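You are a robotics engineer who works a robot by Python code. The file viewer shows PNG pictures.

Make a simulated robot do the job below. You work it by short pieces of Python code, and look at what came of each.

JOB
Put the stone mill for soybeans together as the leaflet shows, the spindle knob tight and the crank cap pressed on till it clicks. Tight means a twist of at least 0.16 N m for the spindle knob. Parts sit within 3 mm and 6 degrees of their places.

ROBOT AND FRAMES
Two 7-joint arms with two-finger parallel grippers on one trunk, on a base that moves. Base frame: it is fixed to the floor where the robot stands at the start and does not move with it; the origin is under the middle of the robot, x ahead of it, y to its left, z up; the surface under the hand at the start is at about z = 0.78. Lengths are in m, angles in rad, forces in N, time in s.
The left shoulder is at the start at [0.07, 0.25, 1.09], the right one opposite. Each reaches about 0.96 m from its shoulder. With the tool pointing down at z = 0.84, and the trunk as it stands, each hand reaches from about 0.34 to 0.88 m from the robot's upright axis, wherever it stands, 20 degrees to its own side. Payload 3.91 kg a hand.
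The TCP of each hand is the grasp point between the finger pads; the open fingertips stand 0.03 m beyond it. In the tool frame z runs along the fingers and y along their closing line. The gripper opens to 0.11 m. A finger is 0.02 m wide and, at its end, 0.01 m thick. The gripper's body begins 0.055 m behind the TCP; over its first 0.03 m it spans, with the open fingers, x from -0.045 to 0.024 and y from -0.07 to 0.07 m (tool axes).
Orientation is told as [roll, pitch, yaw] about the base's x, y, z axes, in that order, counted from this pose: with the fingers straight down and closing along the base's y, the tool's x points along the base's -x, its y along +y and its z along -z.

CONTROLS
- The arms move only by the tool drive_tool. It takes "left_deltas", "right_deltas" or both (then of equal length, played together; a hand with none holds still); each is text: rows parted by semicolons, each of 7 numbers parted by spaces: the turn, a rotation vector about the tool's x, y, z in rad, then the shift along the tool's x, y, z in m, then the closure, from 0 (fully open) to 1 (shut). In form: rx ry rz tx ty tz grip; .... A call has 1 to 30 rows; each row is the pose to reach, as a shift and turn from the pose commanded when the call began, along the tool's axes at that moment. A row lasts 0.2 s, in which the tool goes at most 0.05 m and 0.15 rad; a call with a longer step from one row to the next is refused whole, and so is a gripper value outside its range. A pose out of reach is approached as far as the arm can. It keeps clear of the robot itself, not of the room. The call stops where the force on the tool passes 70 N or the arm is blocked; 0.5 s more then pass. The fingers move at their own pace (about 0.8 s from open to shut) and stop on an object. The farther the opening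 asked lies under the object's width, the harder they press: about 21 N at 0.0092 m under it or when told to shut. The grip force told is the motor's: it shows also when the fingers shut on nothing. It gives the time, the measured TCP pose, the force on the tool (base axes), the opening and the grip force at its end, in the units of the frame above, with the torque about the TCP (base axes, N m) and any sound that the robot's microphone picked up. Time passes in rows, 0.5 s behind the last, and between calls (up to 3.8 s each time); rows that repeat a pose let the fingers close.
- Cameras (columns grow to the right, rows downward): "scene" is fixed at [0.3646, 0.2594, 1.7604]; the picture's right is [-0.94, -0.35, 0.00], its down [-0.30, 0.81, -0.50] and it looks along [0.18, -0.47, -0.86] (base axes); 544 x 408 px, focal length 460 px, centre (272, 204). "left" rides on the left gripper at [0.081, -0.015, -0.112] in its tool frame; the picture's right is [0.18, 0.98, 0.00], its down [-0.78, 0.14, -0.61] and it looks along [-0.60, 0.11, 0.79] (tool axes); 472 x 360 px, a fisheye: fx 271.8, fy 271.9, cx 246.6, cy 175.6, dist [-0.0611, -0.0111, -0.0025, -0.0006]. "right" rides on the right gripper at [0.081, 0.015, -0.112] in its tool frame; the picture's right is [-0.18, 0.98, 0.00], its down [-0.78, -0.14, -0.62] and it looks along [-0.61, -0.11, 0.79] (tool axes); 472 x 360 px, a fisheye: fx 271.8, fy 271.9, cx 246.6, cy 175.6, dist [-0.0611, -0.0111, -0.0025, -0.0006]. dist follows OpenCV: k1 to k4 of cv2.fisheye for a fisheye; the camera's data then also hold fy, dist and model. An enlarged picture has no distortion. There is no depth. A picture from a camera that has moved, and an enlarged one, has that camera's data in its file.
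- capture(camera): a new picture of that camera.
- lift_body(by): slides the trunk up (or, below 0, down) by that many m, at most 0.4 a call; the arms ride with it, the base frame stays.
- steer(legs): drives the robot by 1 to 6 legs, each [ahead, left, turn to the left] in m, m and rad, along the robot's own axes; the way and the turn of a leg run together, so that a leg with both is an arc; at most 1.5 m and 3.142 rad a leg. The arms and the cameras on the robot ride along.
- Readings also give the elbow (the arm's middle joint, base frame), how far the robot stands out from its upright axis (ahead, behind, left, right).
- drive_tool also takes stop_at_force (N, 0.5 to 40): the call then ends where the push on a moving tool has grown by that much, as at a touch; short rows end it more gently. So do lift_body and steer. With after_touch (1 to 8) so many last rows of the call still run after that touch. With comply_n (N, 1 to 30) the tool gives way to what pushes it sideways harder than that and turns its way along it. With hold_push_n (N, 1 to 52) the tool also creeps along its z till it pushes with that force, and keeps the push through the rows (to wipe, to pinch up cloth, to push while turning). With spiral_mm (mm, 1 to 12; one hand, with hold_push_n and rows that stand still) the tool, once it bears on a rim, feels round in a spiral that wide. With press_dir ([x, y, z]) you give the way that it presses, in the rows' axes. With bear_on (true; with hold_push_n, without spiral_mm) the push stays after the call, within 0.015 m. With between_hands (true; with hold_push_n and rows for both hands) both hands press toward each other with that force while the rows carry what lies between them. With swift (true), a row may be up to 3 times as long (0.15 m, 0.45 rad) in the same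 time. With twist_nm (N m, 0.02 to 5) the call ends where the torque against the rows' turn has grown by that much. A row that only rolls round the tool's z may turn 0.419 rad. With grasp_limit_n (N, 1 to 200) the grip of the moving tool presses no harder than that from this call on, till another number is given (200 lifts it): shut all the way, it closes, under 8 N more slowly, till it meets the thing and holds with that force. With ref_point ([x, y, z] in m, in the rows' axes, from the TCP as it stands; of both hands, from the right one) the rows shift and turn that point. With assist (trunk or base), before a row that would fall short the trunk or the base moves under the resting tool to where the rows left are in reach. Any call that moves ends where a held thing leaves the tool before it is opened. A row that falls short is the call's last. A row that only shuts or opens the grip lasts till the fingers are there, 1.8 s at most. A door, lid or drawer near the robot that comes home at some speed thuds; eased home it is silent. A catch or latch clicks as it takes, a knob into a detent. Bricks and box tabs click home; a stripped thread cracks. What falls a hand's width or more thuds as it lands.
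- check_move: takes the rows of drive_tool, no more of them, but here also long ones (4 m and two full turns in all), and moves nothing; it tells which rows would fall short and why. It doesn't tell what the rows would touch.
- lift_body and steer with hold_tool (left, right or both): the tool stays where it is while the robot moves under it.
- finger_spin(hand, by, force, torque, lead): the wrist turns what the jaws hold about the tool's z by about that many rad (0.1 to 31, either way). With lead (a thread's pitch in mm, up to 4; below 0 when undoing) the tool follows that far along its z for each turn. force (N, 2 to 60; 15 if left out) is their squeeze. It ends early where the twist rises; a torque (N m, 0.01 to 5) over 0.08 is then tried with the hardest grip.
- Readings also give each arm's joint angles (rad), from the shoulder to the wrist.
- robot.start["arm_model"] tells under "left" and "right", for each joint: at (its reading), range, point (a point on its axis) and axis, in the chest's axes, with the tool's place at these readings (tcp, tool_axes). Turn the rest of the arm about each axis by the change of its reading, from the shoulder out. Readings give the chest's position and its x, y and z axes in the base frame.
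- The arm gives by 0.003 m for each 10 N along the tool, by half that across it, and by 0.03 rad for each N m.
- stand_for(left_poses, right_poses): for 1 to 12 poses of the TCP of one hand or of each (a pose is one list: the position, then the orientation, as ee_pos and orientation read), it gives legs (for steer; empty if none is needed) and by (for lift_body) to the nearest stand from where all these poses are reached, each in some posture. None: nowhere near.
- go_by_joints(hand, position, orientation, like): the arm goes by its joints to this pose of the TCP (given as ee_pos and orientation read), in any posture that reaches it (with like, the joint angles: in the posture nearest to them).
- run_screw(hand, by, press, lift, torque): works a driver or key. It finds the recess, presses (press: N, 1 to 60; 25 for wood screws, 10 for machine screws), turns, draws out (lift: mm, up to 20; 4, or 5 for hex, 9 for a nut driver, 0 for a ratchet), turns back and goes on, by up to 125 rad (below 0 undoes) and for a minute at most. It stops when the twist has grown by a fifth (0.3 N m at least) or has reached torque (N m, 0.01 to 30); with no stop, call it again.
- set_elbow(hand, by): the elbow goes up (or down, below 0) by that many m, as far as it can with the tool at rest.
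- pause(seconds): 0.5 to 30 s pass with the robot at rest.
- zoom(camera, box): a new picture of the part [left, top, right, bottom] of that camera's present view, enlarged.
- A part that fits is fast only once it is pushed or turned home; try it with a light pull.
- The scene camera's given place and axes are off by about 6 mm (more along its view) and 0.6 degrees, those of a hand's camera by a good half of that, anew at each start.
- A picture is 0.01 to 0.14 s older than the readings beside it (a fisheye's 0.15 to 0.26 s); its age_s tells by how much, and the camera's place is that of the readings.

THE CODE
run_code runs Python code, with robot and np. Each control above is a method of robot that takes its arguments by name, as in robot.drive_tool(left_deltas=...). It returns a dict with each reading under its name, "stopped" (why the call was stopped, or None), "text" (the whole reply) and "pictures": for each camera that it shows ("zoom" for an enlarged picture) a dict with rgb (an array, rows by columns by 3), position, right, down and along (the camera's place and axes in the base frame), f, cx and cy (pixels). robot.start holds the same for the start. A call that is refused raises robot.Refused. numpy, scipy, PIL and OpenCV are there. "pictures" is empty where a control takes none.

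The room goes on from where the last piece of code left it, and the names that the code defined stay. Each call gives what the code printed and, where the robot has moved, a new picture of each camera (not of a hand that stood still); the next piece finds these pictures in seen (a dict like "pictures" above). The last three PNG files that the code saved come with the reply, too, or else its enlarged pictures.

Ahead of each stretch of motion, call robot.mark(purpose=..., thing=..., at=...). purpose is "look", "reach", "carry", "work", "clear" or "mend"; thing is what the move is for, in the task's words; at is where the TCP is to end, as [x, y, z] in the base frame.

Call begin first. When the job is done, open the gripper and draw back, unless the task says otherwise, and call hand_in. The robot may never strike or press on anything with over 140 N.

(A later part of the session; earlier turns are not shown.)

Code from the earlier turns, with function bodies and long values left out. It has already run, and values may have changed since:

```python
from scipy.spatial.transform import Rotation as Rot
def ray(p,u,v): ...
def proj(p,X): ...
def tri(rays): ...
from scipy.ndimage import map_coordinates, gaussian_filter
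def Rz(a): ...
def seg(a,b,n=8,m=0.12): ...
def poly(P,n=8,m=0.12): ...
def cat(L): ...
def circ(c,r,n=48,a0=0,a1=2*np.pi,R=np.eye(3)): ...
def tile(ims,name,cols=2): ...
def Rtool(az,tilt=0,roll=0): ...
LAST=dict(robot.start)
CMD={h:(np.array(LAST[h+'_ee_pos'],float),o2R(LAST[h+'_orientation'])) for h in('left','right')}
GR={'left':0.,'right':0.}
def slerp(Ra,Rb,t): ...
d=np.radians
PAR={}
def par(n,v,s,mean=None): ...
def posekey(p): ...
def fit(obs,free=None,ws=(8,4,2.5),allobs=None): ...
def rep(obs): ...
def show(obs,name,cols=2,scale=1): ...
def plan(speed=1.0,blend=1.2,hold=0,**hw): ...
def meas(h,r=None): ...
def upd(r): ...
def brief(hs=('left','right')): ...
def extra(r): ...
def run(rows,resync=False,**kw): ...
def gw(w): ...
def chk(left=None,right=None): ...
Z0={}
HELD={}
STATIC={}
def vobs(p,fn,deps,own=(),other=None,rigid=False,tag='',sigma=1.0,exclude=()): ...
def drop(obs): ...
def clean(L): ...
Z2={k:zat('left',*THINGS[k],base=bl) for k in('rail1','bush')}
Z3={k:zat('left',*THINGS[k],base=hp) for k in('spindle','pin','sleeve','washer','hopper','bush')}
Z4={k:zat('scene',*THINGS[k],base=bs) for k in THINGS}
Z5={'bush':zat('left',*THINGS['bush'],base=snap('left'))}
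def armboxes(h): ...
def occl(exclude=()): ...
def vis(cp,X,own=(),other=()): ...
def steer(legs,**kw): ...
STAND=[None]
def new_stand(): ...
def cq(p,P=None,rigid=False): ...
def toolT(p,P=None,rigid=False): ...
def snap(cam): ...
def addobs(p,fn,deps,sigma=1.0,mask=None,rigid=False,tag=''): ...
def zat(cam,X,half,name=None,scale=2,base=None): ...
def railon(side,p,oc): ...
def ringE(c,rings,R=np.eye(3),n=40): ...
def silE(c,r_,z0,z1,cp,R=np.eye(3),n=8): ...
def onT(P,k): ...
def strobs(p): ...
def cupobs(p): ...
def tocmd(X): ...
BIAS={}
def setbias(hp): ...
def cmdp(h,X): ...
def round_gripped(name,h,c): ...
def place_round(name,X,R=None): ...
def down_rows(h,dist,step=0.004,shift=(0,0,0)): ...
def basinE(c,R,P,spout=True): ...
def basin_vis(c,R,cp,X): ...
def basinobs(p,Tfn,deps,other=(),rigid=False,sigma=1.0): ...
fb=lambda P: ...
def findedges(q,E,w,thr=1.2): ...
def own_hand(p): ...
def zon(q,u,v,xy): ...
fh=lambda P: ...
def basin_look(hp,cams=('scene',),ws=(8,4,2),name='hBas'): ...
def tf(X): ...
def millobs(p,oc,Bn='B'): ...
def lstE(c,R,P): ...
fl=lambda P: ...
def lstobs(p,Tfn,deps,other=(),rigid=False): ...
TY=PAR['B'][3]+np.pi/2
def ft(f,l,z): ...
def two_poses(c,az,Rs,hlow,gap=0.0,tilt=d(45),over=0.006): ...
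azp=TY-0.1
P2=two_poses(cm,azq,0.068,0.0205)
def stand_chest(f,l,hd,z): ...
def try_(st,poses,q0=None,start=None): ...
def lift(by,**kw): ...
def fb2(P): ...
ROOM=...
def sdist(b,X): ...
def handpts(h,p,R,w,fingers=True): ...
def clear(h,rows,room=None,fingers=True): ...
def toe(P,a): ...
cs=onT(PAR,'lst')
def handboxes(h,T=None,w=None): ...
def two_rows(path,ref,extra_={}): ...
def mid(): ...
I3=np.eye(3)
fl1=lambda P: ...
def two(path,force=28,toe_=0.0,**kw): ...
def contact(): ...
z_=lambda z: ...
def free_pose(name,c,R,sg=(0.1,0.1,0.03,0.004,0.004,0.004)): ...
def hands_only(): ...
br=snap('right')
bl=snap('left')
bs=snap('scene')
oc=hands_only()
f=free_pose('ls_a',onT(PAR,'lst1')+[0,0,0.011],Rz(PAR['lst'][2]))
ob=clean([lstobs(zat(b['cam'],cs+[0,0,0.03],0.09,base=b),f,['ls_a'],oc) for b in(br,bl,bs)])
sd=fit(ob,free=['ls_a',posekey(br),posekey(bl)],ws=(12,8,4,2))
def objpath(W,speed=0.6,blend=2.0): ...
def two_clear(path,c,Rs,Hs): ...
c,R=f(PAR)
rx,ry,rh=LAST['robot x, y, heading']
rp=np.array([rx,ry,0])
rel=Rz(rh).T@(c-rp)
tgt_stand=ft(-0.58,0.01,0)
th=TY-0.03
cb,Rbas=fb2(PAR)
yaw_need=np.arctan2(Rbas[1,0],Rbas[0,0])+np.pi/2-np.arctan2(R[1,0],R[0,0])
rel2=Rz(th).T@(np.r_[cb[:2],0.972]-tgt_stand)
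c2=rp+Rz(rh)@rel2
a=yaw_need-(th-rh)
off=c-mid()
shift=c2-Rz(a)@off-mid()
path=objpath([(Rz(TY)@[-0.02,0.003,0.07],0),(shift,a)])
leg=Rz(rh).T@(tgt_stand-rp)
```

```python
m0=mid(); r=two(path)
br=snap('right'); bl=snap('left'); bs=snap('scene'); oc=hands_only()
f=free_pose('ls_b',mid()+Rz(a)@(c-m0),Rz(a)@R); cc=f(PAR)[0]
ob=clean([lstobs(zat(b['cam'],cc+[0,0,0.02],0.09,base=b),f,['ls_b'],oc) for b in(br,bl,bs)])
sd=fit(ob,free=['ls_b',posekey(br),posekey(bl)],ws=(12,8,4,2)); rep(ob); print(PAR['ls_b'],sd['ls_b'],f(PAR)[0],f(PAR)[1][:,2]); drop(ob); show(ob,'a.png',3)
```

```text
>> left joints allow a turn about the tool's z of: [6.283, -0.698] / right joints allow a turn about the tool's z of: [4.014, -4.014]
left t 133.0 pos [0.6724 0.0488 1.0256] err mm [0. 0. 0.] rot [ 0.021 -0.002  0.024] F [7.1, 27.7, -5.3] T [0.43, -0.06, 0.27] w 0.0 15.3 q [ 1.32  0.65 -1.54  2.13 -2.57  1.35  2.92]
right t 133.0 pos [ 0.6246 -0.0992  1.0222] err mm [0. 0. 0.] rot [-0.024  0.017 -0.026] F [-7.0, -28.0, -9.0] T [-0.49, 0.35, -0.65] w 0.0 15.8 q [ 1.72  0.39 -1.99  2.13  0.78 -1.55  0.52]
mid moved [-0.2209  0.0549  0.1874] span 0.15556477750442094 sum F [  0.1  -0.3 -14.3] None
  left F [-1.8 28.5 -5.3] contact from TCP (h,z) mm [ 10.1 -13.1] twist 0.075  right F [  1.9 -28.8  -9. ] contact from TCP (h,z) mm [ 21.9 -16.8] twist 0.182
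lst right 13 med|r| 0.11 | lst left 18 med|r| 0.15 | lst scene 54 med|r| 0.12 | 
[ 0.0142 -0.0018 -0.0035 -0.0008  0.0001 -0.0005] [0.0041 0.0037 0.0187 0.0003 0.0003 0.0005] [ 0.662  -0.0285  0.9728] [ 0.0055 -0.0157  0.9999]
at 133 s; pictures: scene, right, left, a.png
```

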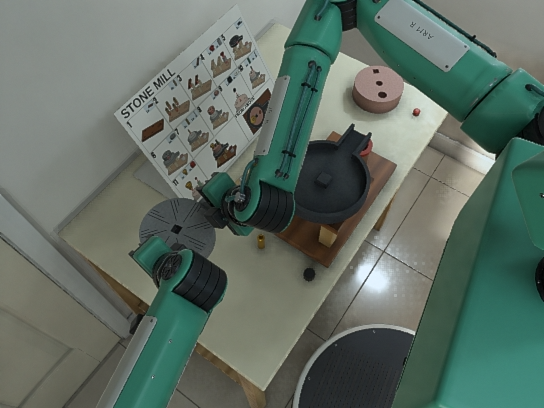

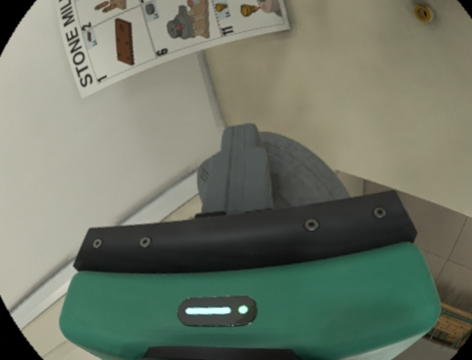

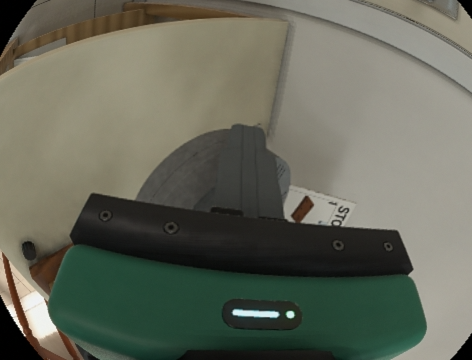

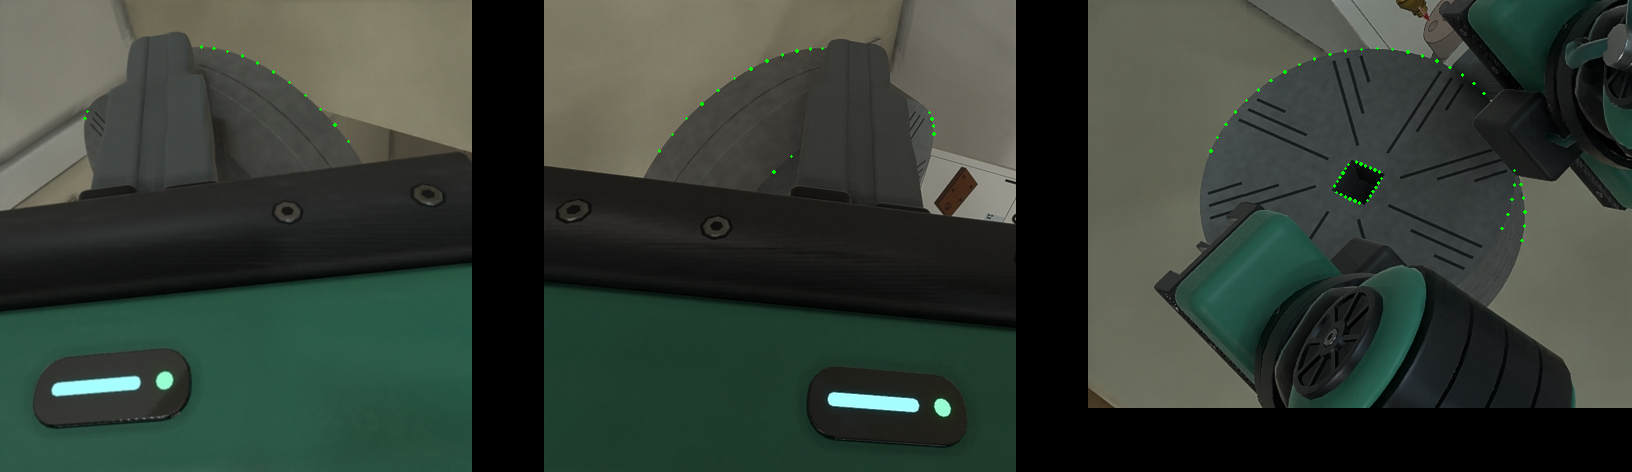

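```python
def leg_to(X,th):
    rx,ry,rh=LAST['robot x, y, heading']; t=th-rh; D=Rz(rh+t/2).T@(np.array([X[0]-rx,X[1]-ry,0]))/np.sinc(t/2/np.pi)
    return [float(D[0]),float(D[1]),float(t)]
cprev,Rprev=f(PAR); mprev=mid(); hprev=LAST['robot x, y, heading'][2]; Rc_prev={h:CMD[h][1] for h in('left','right')}
r=steer([leg_to(tgt_stand,th)]); new_stand(); dth=LAST['robot x, y, heading'][2]-hprev; contact()
for h in Rc_prev: CMD[h]=(CMD[h][0],Rz(dth)@Rc_prev[h])
br=snap('right'); bl=snap('left'); bs=snap('scene'); oc=hands_only()
f=free_pose('ls_c',mid()+Rz(dth)@(cprev-mprev),Rz(dth)@Rprev); cc=f(PAR)[0]; so=[(cc,0.068,cc[2],cc[2]+0.04)]
def stone_look(f,name,cc):
    br=snap('right'); bl=snap('left'); bs=snap('scene'); oc=hands_only(); so=[(cc,0.068,cc[2],cc[2]+0.04)]; ob=[]
    for b in(br,bl,bs):
        p=zat(b['cam'],cc+[0,0,0.0],0.12,base=b)
        ob+=[lstobs(p,f,[name],oc),basinobs(p,fb2,['bas2','B','Bd'],other=oc+so)]
    return clean(ob),br,bl
ob,br,bl=stone_look(f,'ls_c',cc)
sd=fit(ob,free=['ls_c',posekey(br),posekey(bl),STAND[0]],ws=(14,8,4,2)); rep(ob); print(PAR['ls_c'],sd['ls_c'],PAR[STAND[0]])
def stone_err(f):
    c,R=f(PAR); cb,Rb_=fb2(PAR); tgt=cb+Rb_[:,2]*PAR['Nd'][3]; dR=Rb_@Rz(np.pi/2)@R.T
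    print('stone - seat mm',(c-tgt)*1000,'rot needed',Rot.from_matrix(dR).as_rotvec()); return c,tgt,dR
c,tgt,dR=stone_err(f); show(ob,'a.png',3)
```

```text
base [-0.1087, -0.1241, -0.275] chest [-0.0999, -0.1252, 1.2498] None
left t 135.4 pos [ 0.4734 -0.2058  1.0241] err mm [0. 0. 0.] rot [0. 0. 0.] F [11.7, 26.2, -6.1] T [0.47, -0.15, 0.28] w 0.0 15.3 q [ 1.32  0.65 -1.54  2.13 -2.57  1.35  2.92]
right t 135.4 pos [ 0.4004 -0.3422  1.0233] err mm [0. 0. 0.] rot [0. 0. 0.] F [-11.7, -26.8, -9.0] T [-0.44, 0.39, -0.62] w 0.0 16.4 q [ 1.72  0.39 -1.99  2.13  0.78 -1.55  0.52]
  left F [-2.  28.6 -6.1] contact from TCP (h,z) mm [ 10.5 -14.8] twist 0.09  right F [  2.3 -29.1  -9. ] contact from TCP (h,z) mm [ 20.5 -16.5] twist 0.136
lst right 15 med|r| 0.12 | basin right 56 med|r| 0.14 | lst left 21 med|r| 0.26 | basin left 74 med|r| 0.12 | lst scene 32 med|r| 0.20 | basin scene 85 med|r| 0.10 | 
[ 0.0038  0.0014  0.      0.0007 -0.0009  0.    ] [0.0036 0.0045 0.03   0.0002 0.0002 0.0003] [ 0.0006  0.0009  0.001  -0.003   0.0004 -0.0003]
stone - seat mm [ 0.2187 -0.5438 46.4797] rot needed [-0.0189 -0.0038 -0.0015]
at 136 s; pictures: scene, right, left, a.png
```

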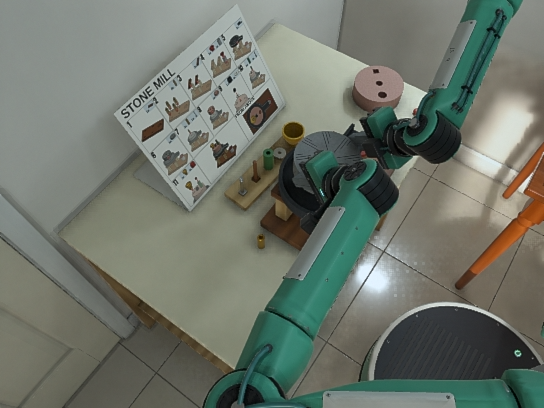

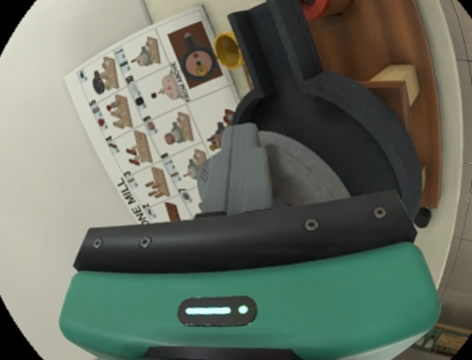

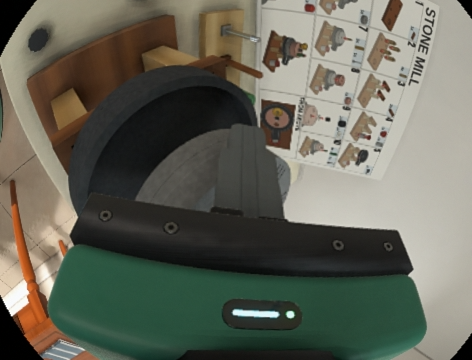

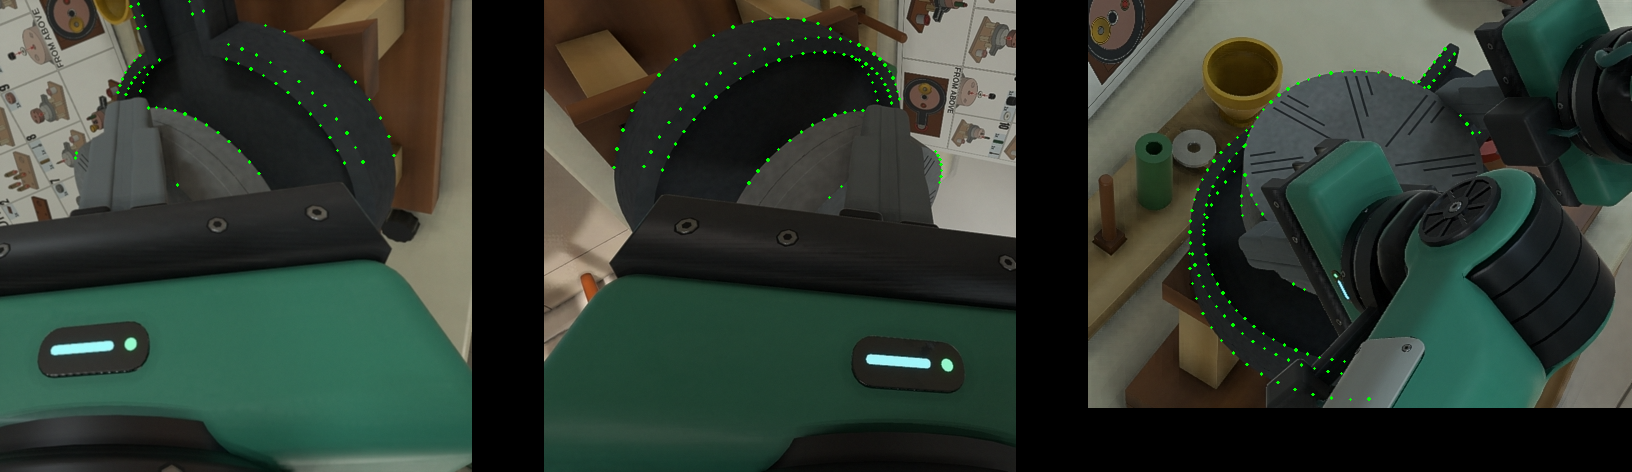

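```python
def tex(p,c,R,Xl):
    X=c+Xl@R.T; u=proj(cq(p),X)-0.5; g=p['rgb'].astype(float).mean(2); g=gaussian_filter(g,0.7)-gaussian_filter(g,4)
    return map_coordinates(g,[u[:,1],u[:,0]],order=1),X
rr,ph=np.meshgrid(np.linspace(0.018,0.06,22),np.arange(0,2*np.pi,0.006)); Xl=np.c_[(rr*np.cos(ph)).ravel(),(rr*np.sin(ph)).ravel(),np.full(rr.size,0.04)]
T0,_=tex(Z4['lstone'],*fl(PAR),Xl)
def groove_yaw(f,p=None,extra_=()):
    c,R=f(PAR); p=p or zat('scene',c+[0,0,0.04],0.075); _,X=tex(p,c,R,Xl); m=vis(cq(p)['position'],X,other=[(b[0],b[1],np.array(b[2])+0.008) for b in hands_only()]+list(extra_))
    A=np.arange(-0.2,0.2,0.003); sc_=[np.corrcoef(tex(p,c,R@Rz(a_),Xl[m])[0],T0[m])[0,1] for a_ in A]
    print('visible',m.mean().round(2),'best',A[np.argmax(sc_)].round(3),np.max(sc_).round(2)); return A[np.argmax(sc_)]
da=groove_yaw(f); drop(ob)
```

```text
visible 0.02 best -0.008 0.99
at 136 s; pictures: 497_zoom.png
```

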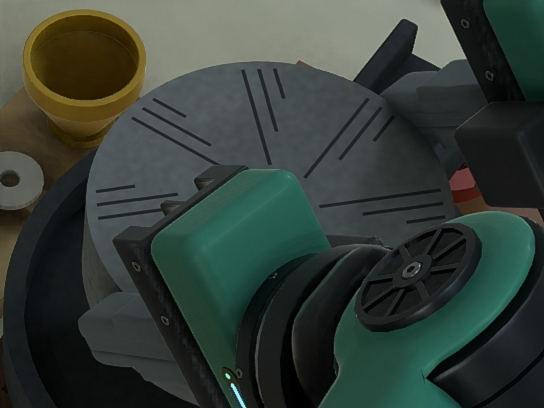

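```python
dRc=Rz(-da)@dR; m=mid(); cprev,Rprev=c,f(PAR)[1]
def sh(X): return np.array(X)+dRc@(m-c)-m
path=objpath([(sh(tgt+[0,0,0.02]),dRc),(sh(tgt+[0,0,0.005]),dRc)],speed=0.25,blend=0.2); path+=[path[-1]]
two(path,check=True); r=two(path)
f=free_pose('ls_d',mid()+dRc@(cprev-m),dRc@Rprev@Rz(da),sg=(0.03,0.03,0.01,0.003,0.003,0.003)); ob,br,bl=stone_look(f,'ls_d',f(PAR)[0])
sd=fit(ob,free=['ls_d',posekey(br),posekey(bl),STAND[0]],ws=(8,4,2)); rep(ob); c,tgt,dR=stone_err(f); drop(ob)
```

```text
every row is in reach
>> left joints allow a turn about the tool's z of: [6.283, -0.524] / right joints allow a turn about the tool's z of: [4.014, -4.014]
left t 136.9 pos [ 0.4722 -0.2034  0.985 ] err mm [0. 0. 0.] rot [ 0.027 -0.004  0.023] F [10.4, 26.4, -6.5] T [0.42, -0.13, 0.24] w 0.0 15.5 q [ 1.23  0.65 -1.57  2.1  -2.68  1.31  2.94]
right t 136.9 pos [ 0.4    -0.3412  0.9812] err mm [0. 0. 0.] rot [-0.018  0.022 -0.032] F [-11.0, -25.5, -7.9] T [-0.42, 0.42, -0.61] w 0.0 16.2 q [ 1.64  0.37 -2.04  2.09  0.69 -1.55  0.54]
mid moved [-0.0008  0.0017 -0.0406] span 0.15561529487810638 sum F [ -0.6   0.9 -14.4] None
  left F [-3.  28.2 -6.5] contact from TCP (h,z) mm [  9.6 -13. ] twist 0.08  right F [  2.1 -27.7  -7.9] contact from TCP (h,z) mm [ 21.3 -17.6] twist 0.177
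lst right 17 med|r| 0.28 | basin right 41 med|r| 0.96 | lst left 14 med|r| 0.15 | basin left 62 med|r| 0.70 | lst scene 32 med|r| 0.29 | basin scene 107 med|r| 0.13 | 
stone - seat mm [ 1.0906 -2.707   2.8428] rot needed [-0.0256  0.0018 -0.    ]
at 137 s; pictures: scene, right, left, 503_zoom.png, 504_zoom.png, 505_zoom.png
```

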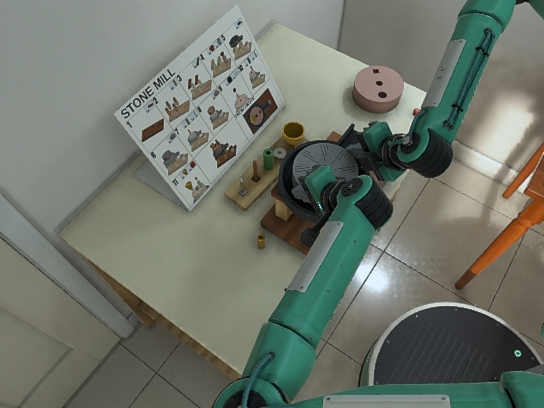

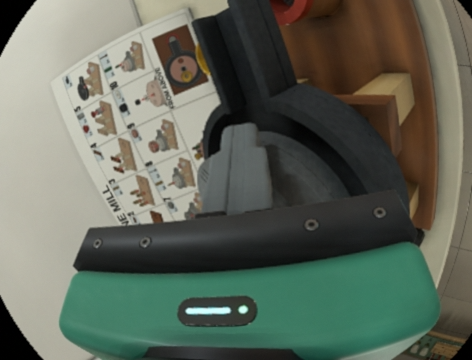

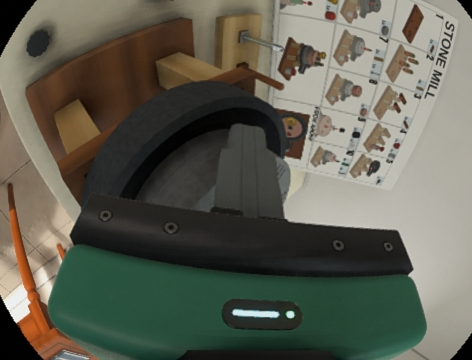

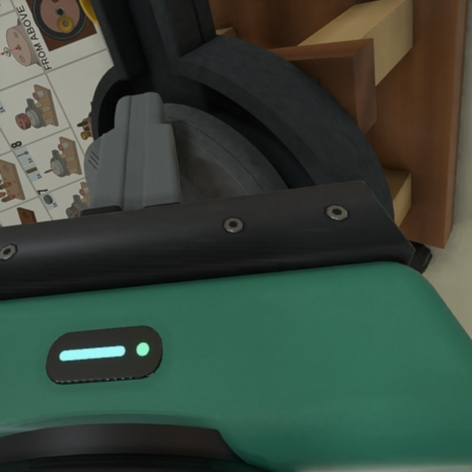

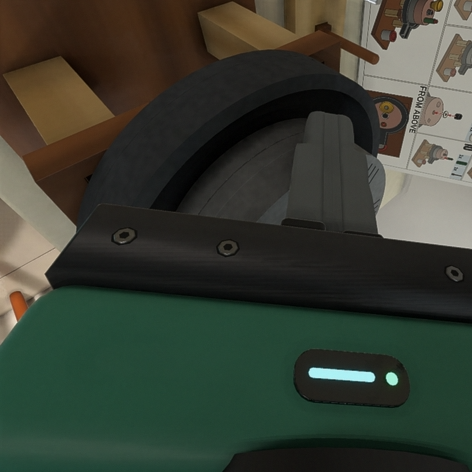

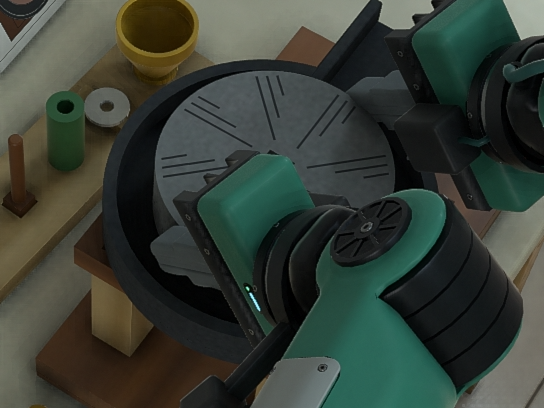

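```python
r=two([z_(-0.003),z_(-0.006),z_(-0.0085),z_(-0.0105),z_(-0.0105)])
```

```text
>> left joints allow a turn about the tool's z of: [6.283, -0.524] / right joints allow a turn about the tool's z of: [4.014, -4.014]
left t 138.1 pos [ 0.471  -0.2041  0.9781] err mm [0. 0. 0.] rot [ 0.018 -0.009  0.019] F [12.3, 25.2, 5.4] T [0.36, -0.19, 0.39] w 0.0 14.9 q [ 1.21  0.65 -1.57  2.09 -2.7   1.29  2.94]
right t 138.1 pos [ 0.4003 -0.3406  0.9762] err mm [0. 0. 0.] rot [-0.022  0.008 -0.035] F [-10.3, -28.4, 2.4] T [-0.47, 0.15, -0.65] w 0.0 16.1 q [ 1.63  0.36 -2.04  2.08  0.66 -1.55  0.55]
mid moved [-0.0005 -0.     -0.006 ] span 0.15373467403289345 sum F [ 2.  -3.2  7.8] None
  left F [-0.7 28.   5.4] contact from TCP (h,z) mm [ 14.2 -16.4] twist -0.003  right F [  3.9 -30.    2.4] contact from TCP (h,z) mm [ 20.4 -17. ] twist -0.083
at 138 s; pictures: scene, right, left
```

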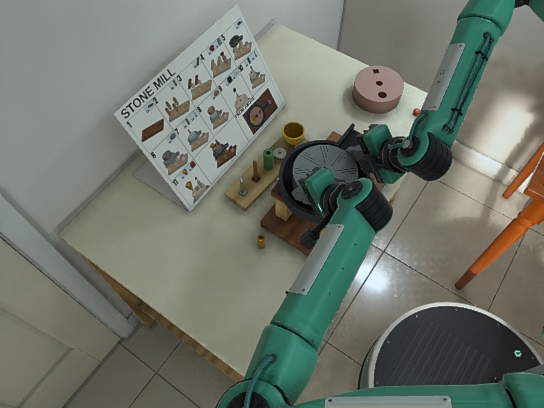

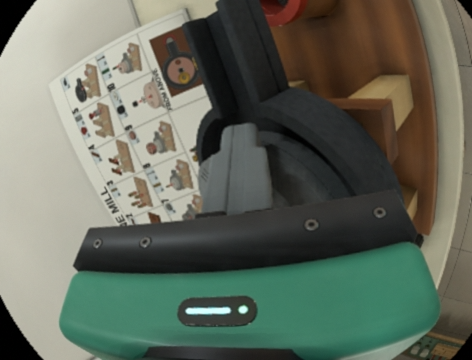

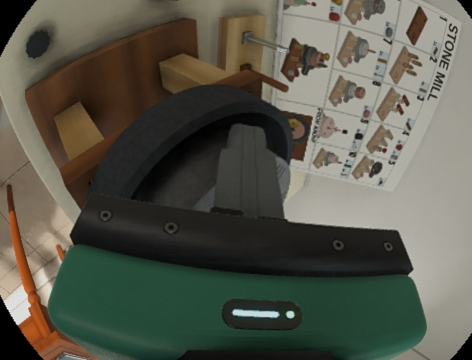

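```python
ims=[Z4['spindle'],Z3['pin'],Z0['spindle','right'],Z4['pin'],Z0['spindle','left'],Z3['sleeve']]
tile(ims,'a.png',3)
```

```text
at 138 s; pictures: a.png
```

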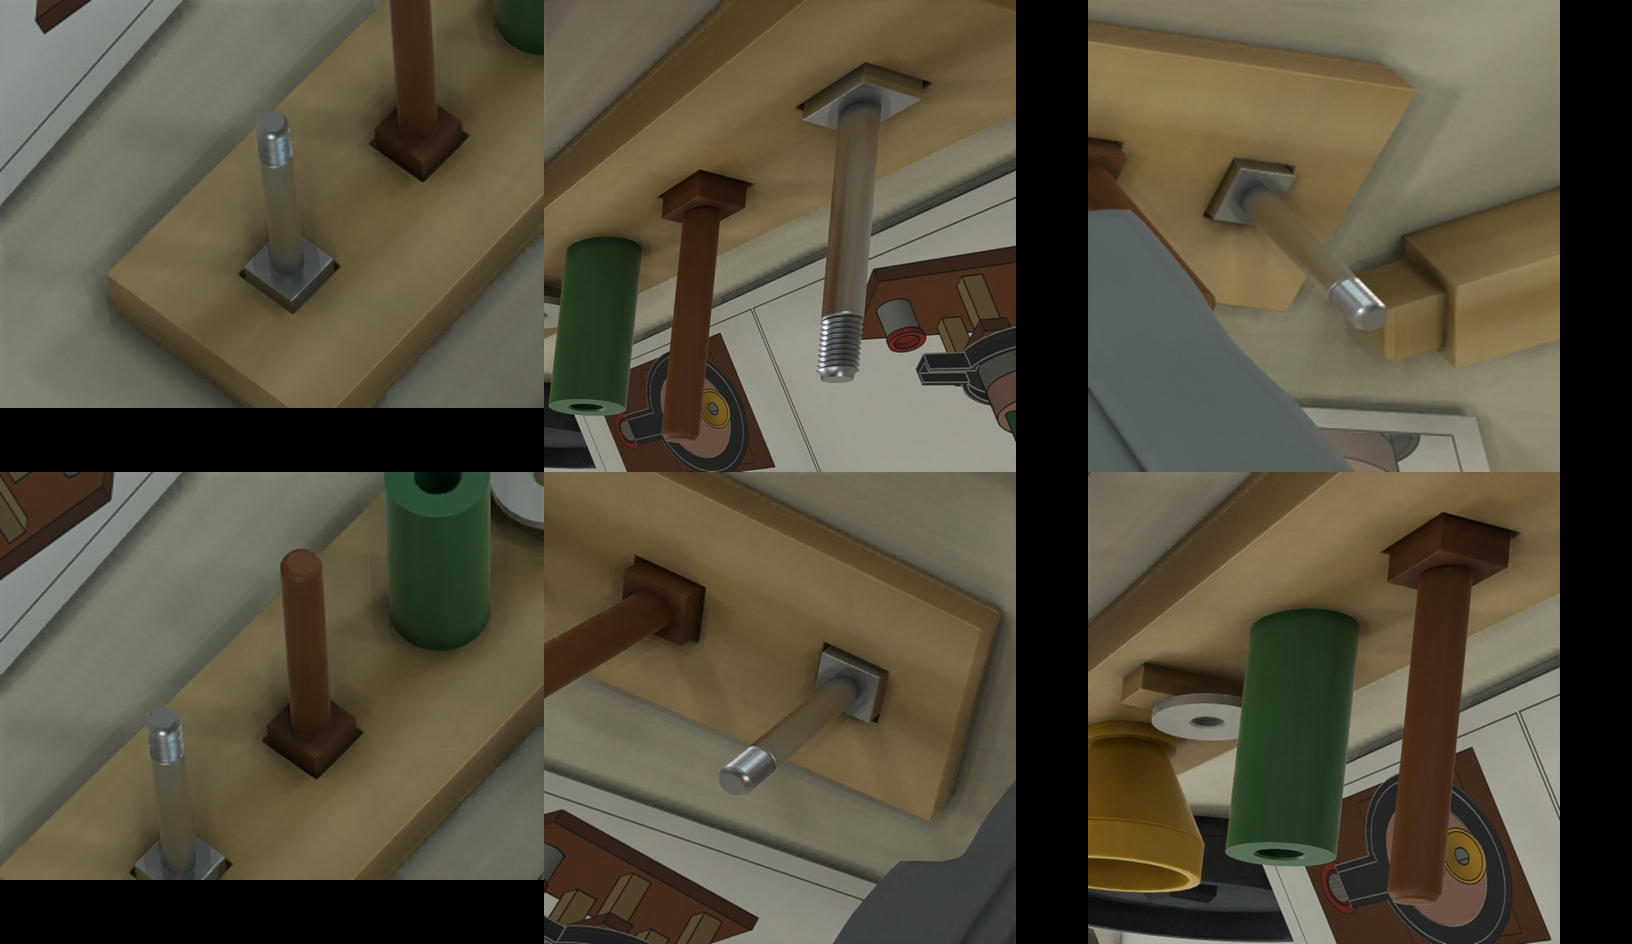

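```python
def tr(*a): return tri([ray(cq(p),u,v) for p,u,v in a])
A_,B_,C_,D_,E_,F_=ims
sp_top=tr((A_,272,120),(B_,836-544,378),(C_,1370-1088,316),(E_,736-544,781-472)); print('spindle top',sp_top)
# foot top corners: near-left(scene bottom), near-right(scene right), far-left (scene left)
c1=tr((A_,292,301),(B_,868-544,81),(E_,884-544,680-472),(C_,1291-1088,175)); c2=tr((A_,334,262),(B_,804-544,120),(E_,824-544,654-472),(C_,1242-1088,172)); c3=tr((A_,245,268),(B_,921-544,98),(E_,873-544,721-472))
print(c1,c2,c3,np.linalg.norm(c1[0]-c2[0]),np.linalg.norm(c1[0]-c3[0]),(c2[0]+c3[0])/2,np.arctan2(*(c3[0]-c1[0])[[1,0]]),np.arctan2(*(c1[0]-c2[0])[[1,0]])-np.pi/2)
print('rack top corner',tr((A_,108,273),(C_,1286-1088,310),(E_,932-544,821-472)))
print('pin top',tr((D_,301,564-472),(B_,681-544,438),(F_,1414-1088,897-472)))
d1=tr((D_,315,760-472),(F_,1444-1088,551-472),(B_,701-544,198)); d2=tr((D_,357,722-472),(F_,1388-1088,585-472),(B_,661-544,220)); d3=tr((D_,268,727-472),(F_,1509-1088,568-472),(B_,745-544,210))
print(d1,d2,d3,np.linalg.norm(d1[0]-d2[0]),np.linalg.norm(d1[0]-d3[0]),(d2[0]+d3[0])/2,np.arctan2(*(d3[0]-d1[0])[[1,0]]))
print('sleeve top',tr((F_,1281-1088,853-472),(B_,587-544,407),(D_,437,476-472)))
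print(PAR['pt_bush'],PAR['pt_washer'],PAR['pt_green'])
tile([Z4['bush'],Z5['bush'],Z2['bush'],Z4['knob'],Z4['hopper'],Z4['cap']],'a.png',3)
```

```text
spindle top (array([ 0.6409, -0.2618,  0.8644]), [0.6, 0.7, 0.7, 0.8])
(array([ 0.6367, -0.2517,  0.7997]), [0.7, 0.9, 0.9, 0.6]) (array([ 0.6313, -0.2661,  0.8008]), [1.0, 0.2, 0.2, 0.7]) (array([ 0.6502, -0.2555,  0.8012]), [0.4, 0.2, 0.4]) 0.015436252697066001 0.01414654588770358 [ 0.6407 -0.2608  0.801 ] -0.27555345151085703 -0.35839682909021864
rack top corner (array([ 0.6831, -0.2443,  0.797 ]), [0.4, 0.1, 0.5])
pin top (array([ 0.625 , -0.3087,  0.8727]), [0.2, 0.3, 0.1])
(array([ 0.6201, -0.2979,  0.8052]), [0.7, 0.3, 0.5]) (array([ 0.6143, -0.3116,  0.8059]), [0.6, 0.4, 0.2]) (array([ 0.6344, -0.3028,  0.8053]), [0.5, 0.4, 0.3]) 0.014978927461500374 0.015106934181161954 [ 0.6243 -0.3072  0.8056] -0.3299122469287617
sleeve top (array([ 0.6089, -0.3558,  0.8551]), [0.2, 0.2, 0.3])
[ 0.5479 -0.1495  0.8276] [ 0.5939 -0.3989  0.8077] [ 0.6084 -0.3566  0.8553]
at 138 s; pictures: a.png
```

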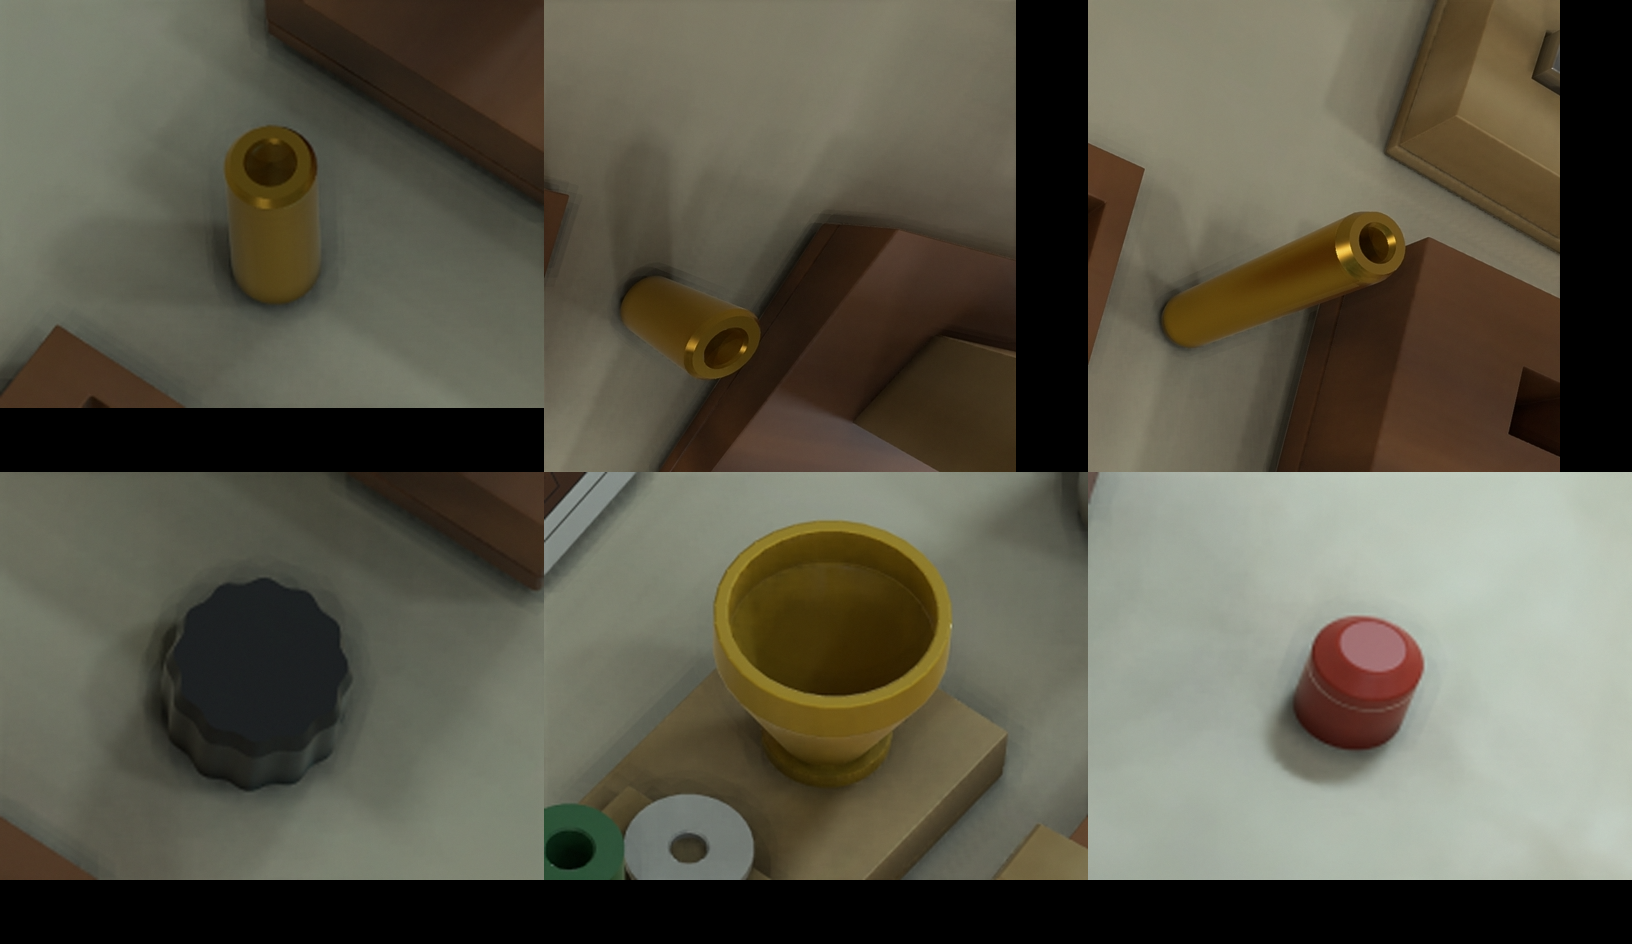

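```python
robot.mark(purpose='clear',thing='lower stone',at=list(map(float,meas('left')[0]+[0,0,0.06])))
l=meas('left')[0]-meas('right')[0]; l[2]=0; l/=np.linalg.norm(l)
rows={h:[(CMD[h][0]+l*s_*k+[0,0,z],CMD[h][1],1.0) for k,z in((0.004,0.0015),(0.009,0.003),(0.014,0.007),(0.016,0.015))] for h,s_ in(('left',1),('right',-1))}
r=run(rows,resync=True)
br=snap('right'); bl=snap('left'); setbias(br); setbias(bl)
ROOM['stone']=(ft(0,0,0),0.068,0.92,0.966); del ROOM['rack']
ROOM['pin']=(np.array([0.6247,-0.308]),0.005,0.78,0.873); ROOM['sleeve']=(np.array([0.6087,-0.356]),0.013,0.78,0.856); ROOM['hopper']=(np.array([0.577,-0.449]),0.028,0.78,0.85)
ROOM['rackb']=(ft(0.172,-0.025,0.788),Rz(-0.33),[0.035,0.125,0.009])
sp=np.array([0.6409,-0.2614,0.801]); Rsp=Rtool(-0.325); psp=sp+[0,0,0.058]
p,R=CMD['left']
WL=[(p+l*0.015+[0,0,0.05],R),(ft(0.13,0.09,1.04),slerp(R,Rsp,0.7),gw(0.026)),(cmdp('left',psp)+[0,0,0.09],Rsp),(cmdp('left',psp)+[0,0,0.05],Rsp)]
p,R=CMD['right']; Rob=Rtool(TY+0.9,d(52),np.pi/2); pob=ft(-0.11,-0.17,1.09)
WR=[(p-l*0.015+[0,0,0.05],R),(pob,Rob)]
chk(left=WL+[(psp,Rsp)]); chk(right=WR); pl=plan(left=WL,right=WR)
for h in pl: clear(h,pl[h])
clear('left',[(cmdp('left',psp),Rsp,gw(0.026))])
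```

```text
>> left joints allow a turn about the tool's z of: [6.283, -0.698] / right joints allow a turn about the tool's z of: [4.014, -4.014]
left t 139.9 pos [ 0.4726 -0.1988  0.9904] err mm [-5.8 -8.9 -2.7] rot [-0.001  0.003 -0.004] F [0.3, 0.9, 0.1] T [0.0, 0.0, 0.01] w 0.0 15.0 q [ 1.12  0.67 -1.42  2.12 -2.68  1.31  2.83]
right t 139.9 pos [ 0.3963 -0.3452  0.9901] err mm [ 3.4  9.6 -1.1] rot [ 0.001  0.001 -0.004] F [0.3, -0.5, 0.4] T [0.01, 0.01, 0.0] w 0.0 16.5 q [ 1.66  0.4  -2.03  2.13  0.66 -1.52  0.53]
left 6 rows: every row is in reach
right 3 rows: every row is in reach
left 16 rows; clearance {'basin': (0.025, 0), 'stone': (0.006, 0), 'pin': (0.022, 15), 'sleeve': (0.068, 15)}
right 16 rows; clearance {'basin': (0.024, 0), 'spout': (0.024, 0), 'stone': (0.008, 0)}
left 1 rows; clearance {'leaflet': (0.065, 0), 'table': (0.049, 0), 'basin': (0.044, 0), 'stone': (0.073, 0), 'pin': (0.016, 0), 'sleeve': (0.058, 0), 'rackb': (0.031, 0)}
at 140 s; pictures: scene, right, left
```

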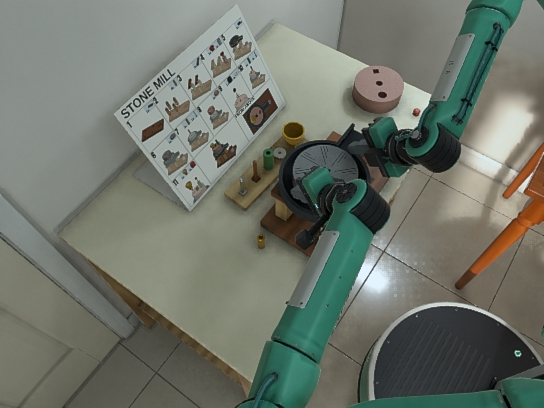

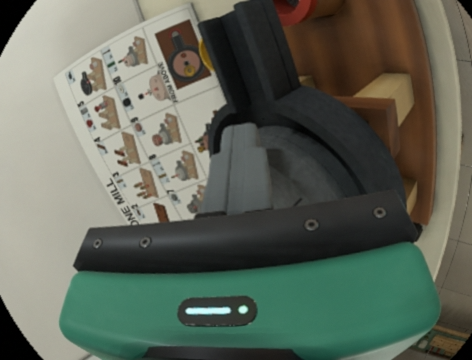

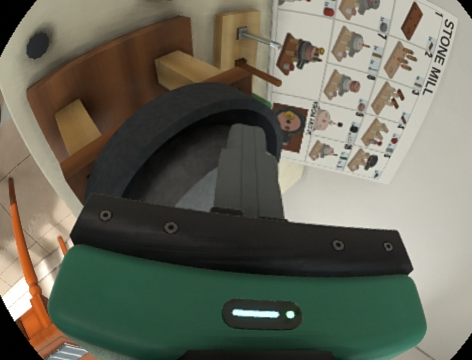

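```python
robot.mark(purpose='reach',thing='spindle',at=list(map(float,psp)))
r=run(pl)
br=snap('right'); bl=snap('left'); bs=snap('scene')
cb,Rb_=fb2(PAR); fls=free_pose('ls_seat',cb+[0,0,PAR['Nd'][3]],Rb_@Rz(np.pi/2),sg=(0.02,0.02,0.05,0.002,0.002,0.003)); cc=fls(PAR)[0]
so=[(cc,0.068,cc[2],cc[2]+0.04)]; ob=[]; oc=hands_only()+armboxes('left')+armboxes('right')
def lst_top(p,f,name,oc):
    def g(P):
        c,R=f(P); D=P['Td']; return cat([circ(c+R[:,2]*D[1],D[0],60,R=R),poly([c+R@[sx*D[2]/2,sy*D[2]/2,D[1]] for sx,sy in[(1,1),(-1,1),(-1,-1),(1,-1)]],6,0.15)])
    return vobs(p,g,[name,'Td'],other=oc,tag='ltop')
for b in(br,bl,bs):
    try: p=zat(b['cam'],cc+[0,0,0.02],0.11,base=b)
    except Exception as e: print(b['cam'],e); continue
    ob+=[lst_top(p,fls,'ls_seat',oc),basinobs(p,fb2,['bas2','B','Bd'],other=oc+so)]
ob=clean(ob); sd=fit(ob,free=['ls_seat',posekey(br),posekey(bl),STAND[0]],ws=(8,4,2)); rep(ob); print(PAR['ls_seat'],sd['ls_seat'],PAR[STAND[0]])
show(ob,'a.png',3); zsp=zat('left',sp+[0,0,0.03],0.04,'b.png',base=bl,scale=1.5)
```

```text
>> left joints allow a turn about the tool's z of: [3.491, -2.269] / right joints allow a turn about the tool's z of: [4.189, -2.269]
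left t 144.1 pos [ 0.6424 -0.2612  0.9112] err mm [ 1.7 -0.3  0.7] rot [ 0.001 -0.007  0.002] F [1.2, 0.3, -0.2] T [-0.02, -0.02, 0.01] w 0.026 0.1 q [ 1.37  0.15 -1.58  0.84 -1.7   1.4   0.65]
right t 144.1 pos [ 0.2992 -0.4195  1.0906] err mm [-1.8 -2.6  0.6] rot [-0.001 -0.    -0.001] F [-0.5, 0.0, 0.5] T [-0.03, 0.01, -0.02] w 0.0 16.5 q [ 2.    1.19 -2.2   2.42  1.03 -0.46 -0.98]
ltop right 77 med|r| 0.10 | basin right 128 med|r| 0.10 | ltop scene 68 med|r| 0.14 | basin scene 127 med|r| 0.15 | 
[-0.0017 -0.0016  0.0062 -0.0004  0.0005  0.0002] [0.002  0.0022 0.0213 0.0001 0.0001 0.0001] [-0.      0.0001  0.001  -0.002  -0.0007 -0.0007]
at 144 s; pictures: scene, right, left, a.png, b.png
```

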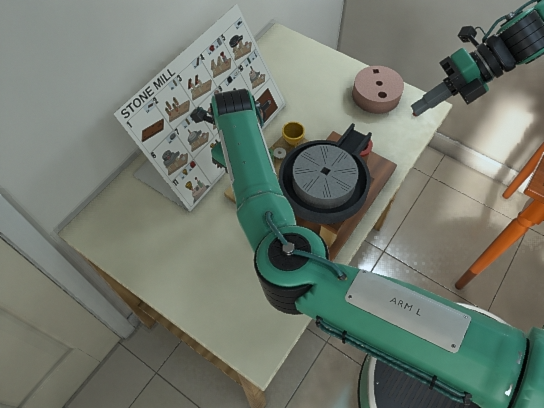

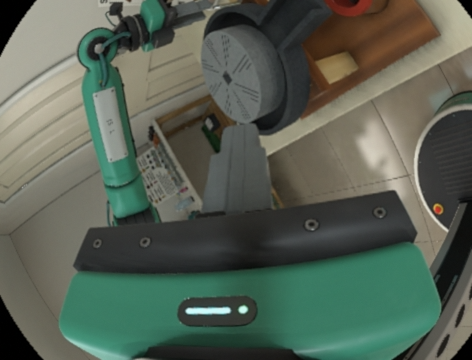

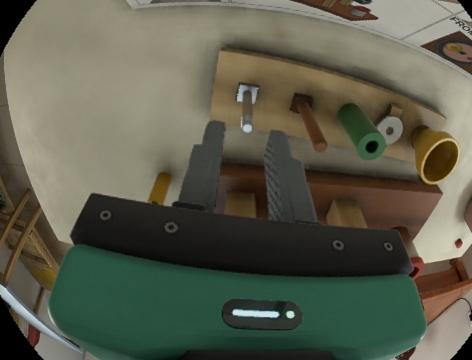

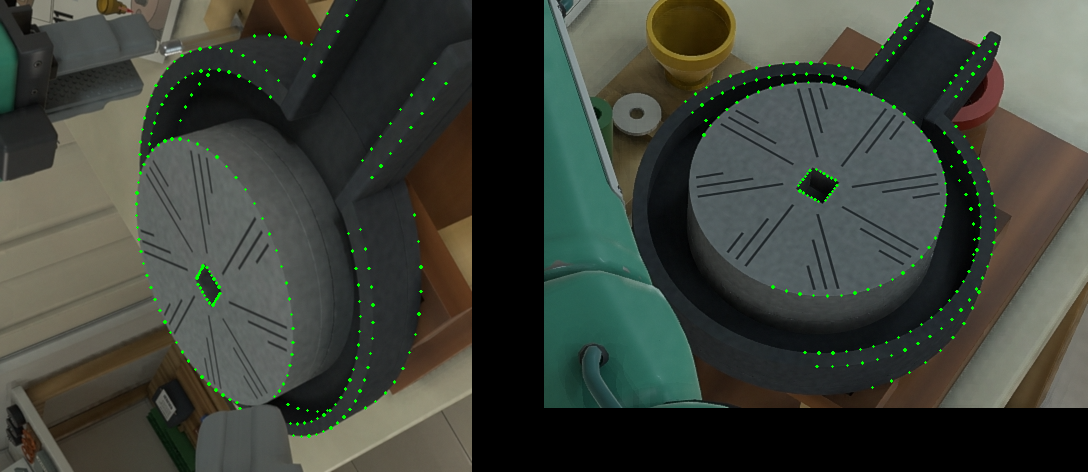

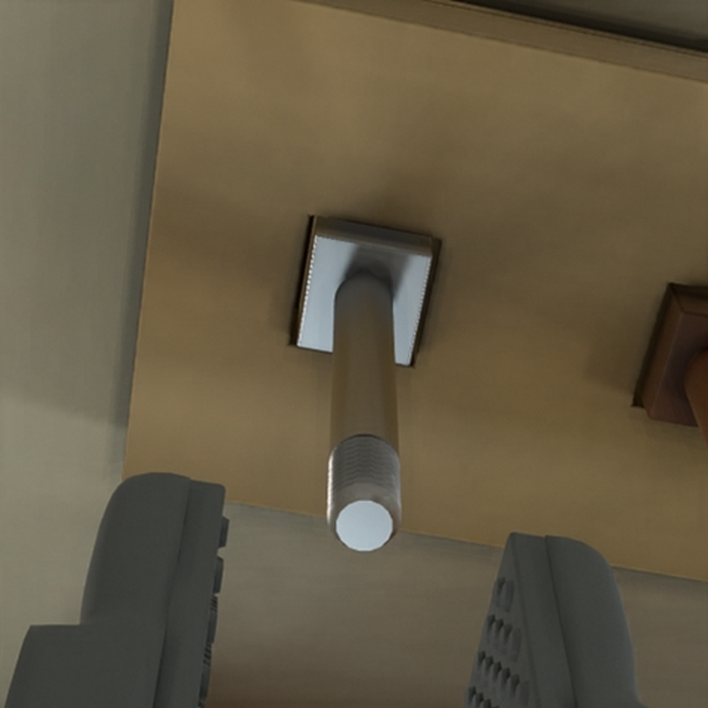

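```python
STATIC['lstone']=so
Z7={k:zat('left',X,hf,base=bl) for k,(X,hf) in dict(pin=([0.6247,-0.308,0.835],0.045),sleeve=([0.6087,-0.356,0.83],0.04),washer=([0.594,-0.399,0.807],0.025),hopper=([0.577,-0.449,0.83],0.045)).items()}
def sqE(c,R,s_,z=0,n=6): return poly([c+R@[sx*s_/2,sy*s_/2,z] for sx,sy in[(1,1),(-1,1),(-1,-1),(1,-1)]],n,0.15)
def pinE(c,R,D,cp,foot=0.0):
    L=[sqE(c,R,D[0]),silE(c,D[1],0.004,D[2]-0.016,cp,R,n=12),circ(c+R[:,2]*D[2],D[3],16,R=R)]
    if foot:
        for sx,sy in[(1,1),(-1,1),(-1,-1),(1,-1)]: L.append(seg(c+R@[sx*D[0]/2,sy*D[0]/2,-0.001],c+R@[sx*D[0]/2,sy*D[0]/2,-foot],6))
    return cat(L)
def pinown(c,R,D,foot=0.018): return [(c-R[:,2]*foot/2,R,np.array([D[0]/2,D[0]/2,foot/2])),(c,D[1]-0.0004,c[2],c[2]+D[2]-0.001)]
def pinobs(p,f,deps,dn,other,rigid=False,foot=0.0):
    cp=cq(p,rigid=rigid)['position']
    return vobs(p,lambda P:pinE(*f(P),P[dn],cp,foot),deps+[dn],own=pinown(*f(PAR),PAR[dn]),other=other,rigid=rigid,tag=dn)
par('SPd',[0.0155,0.004,0.0635,0.003],0.001); fsp=free_pose('sp0',sp,Rz(-0.325),sg=(0.02,0.02,0.05,0.003,0.003,0.002))
ob=clean([pinobs(p,fsp,['sp0'],'SPd',hands_only() if p is zsp else []) for p in(zsp,Z4['spindle'],Z3['pin'],Z0['spindle','right'],Z0['spindle','left'])])
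sd=fit(ob,free=['sp0','SPd',posekey(bl)],ws=(8,5,3,2)); rep(ob); print(PAR['sp0'],sd['sp0'],PAR['SPd'],PAR[posekey(bl)]); show(ob,'a.png',3)
setbias(bl); c,R=fsp(PAR); print(toolT(bl)[0]-c)
```

```text
SPd left 61 med|r| 0.33 | SPd scene 59 med|r| 0.48 | SPd left 58 med|r| 0.53 | SPd right 60 med|r| 0.52 | SPd left 61 med|r| 0.31 | 
[-0.0004  0.0015 -0.002   0.0001 -0.0001 -0.0004] [0.001  0.0011 0.0079 0.     0.     0.0001] [0.016  0.0039 0.0629 0.0039] [ 0.0008 -0.0007 -0.0002 -0.0009 -0.0013 -0.0007]
[-0.0009  0.0013  0.1067]
at 144 s; pictures: a.png
```

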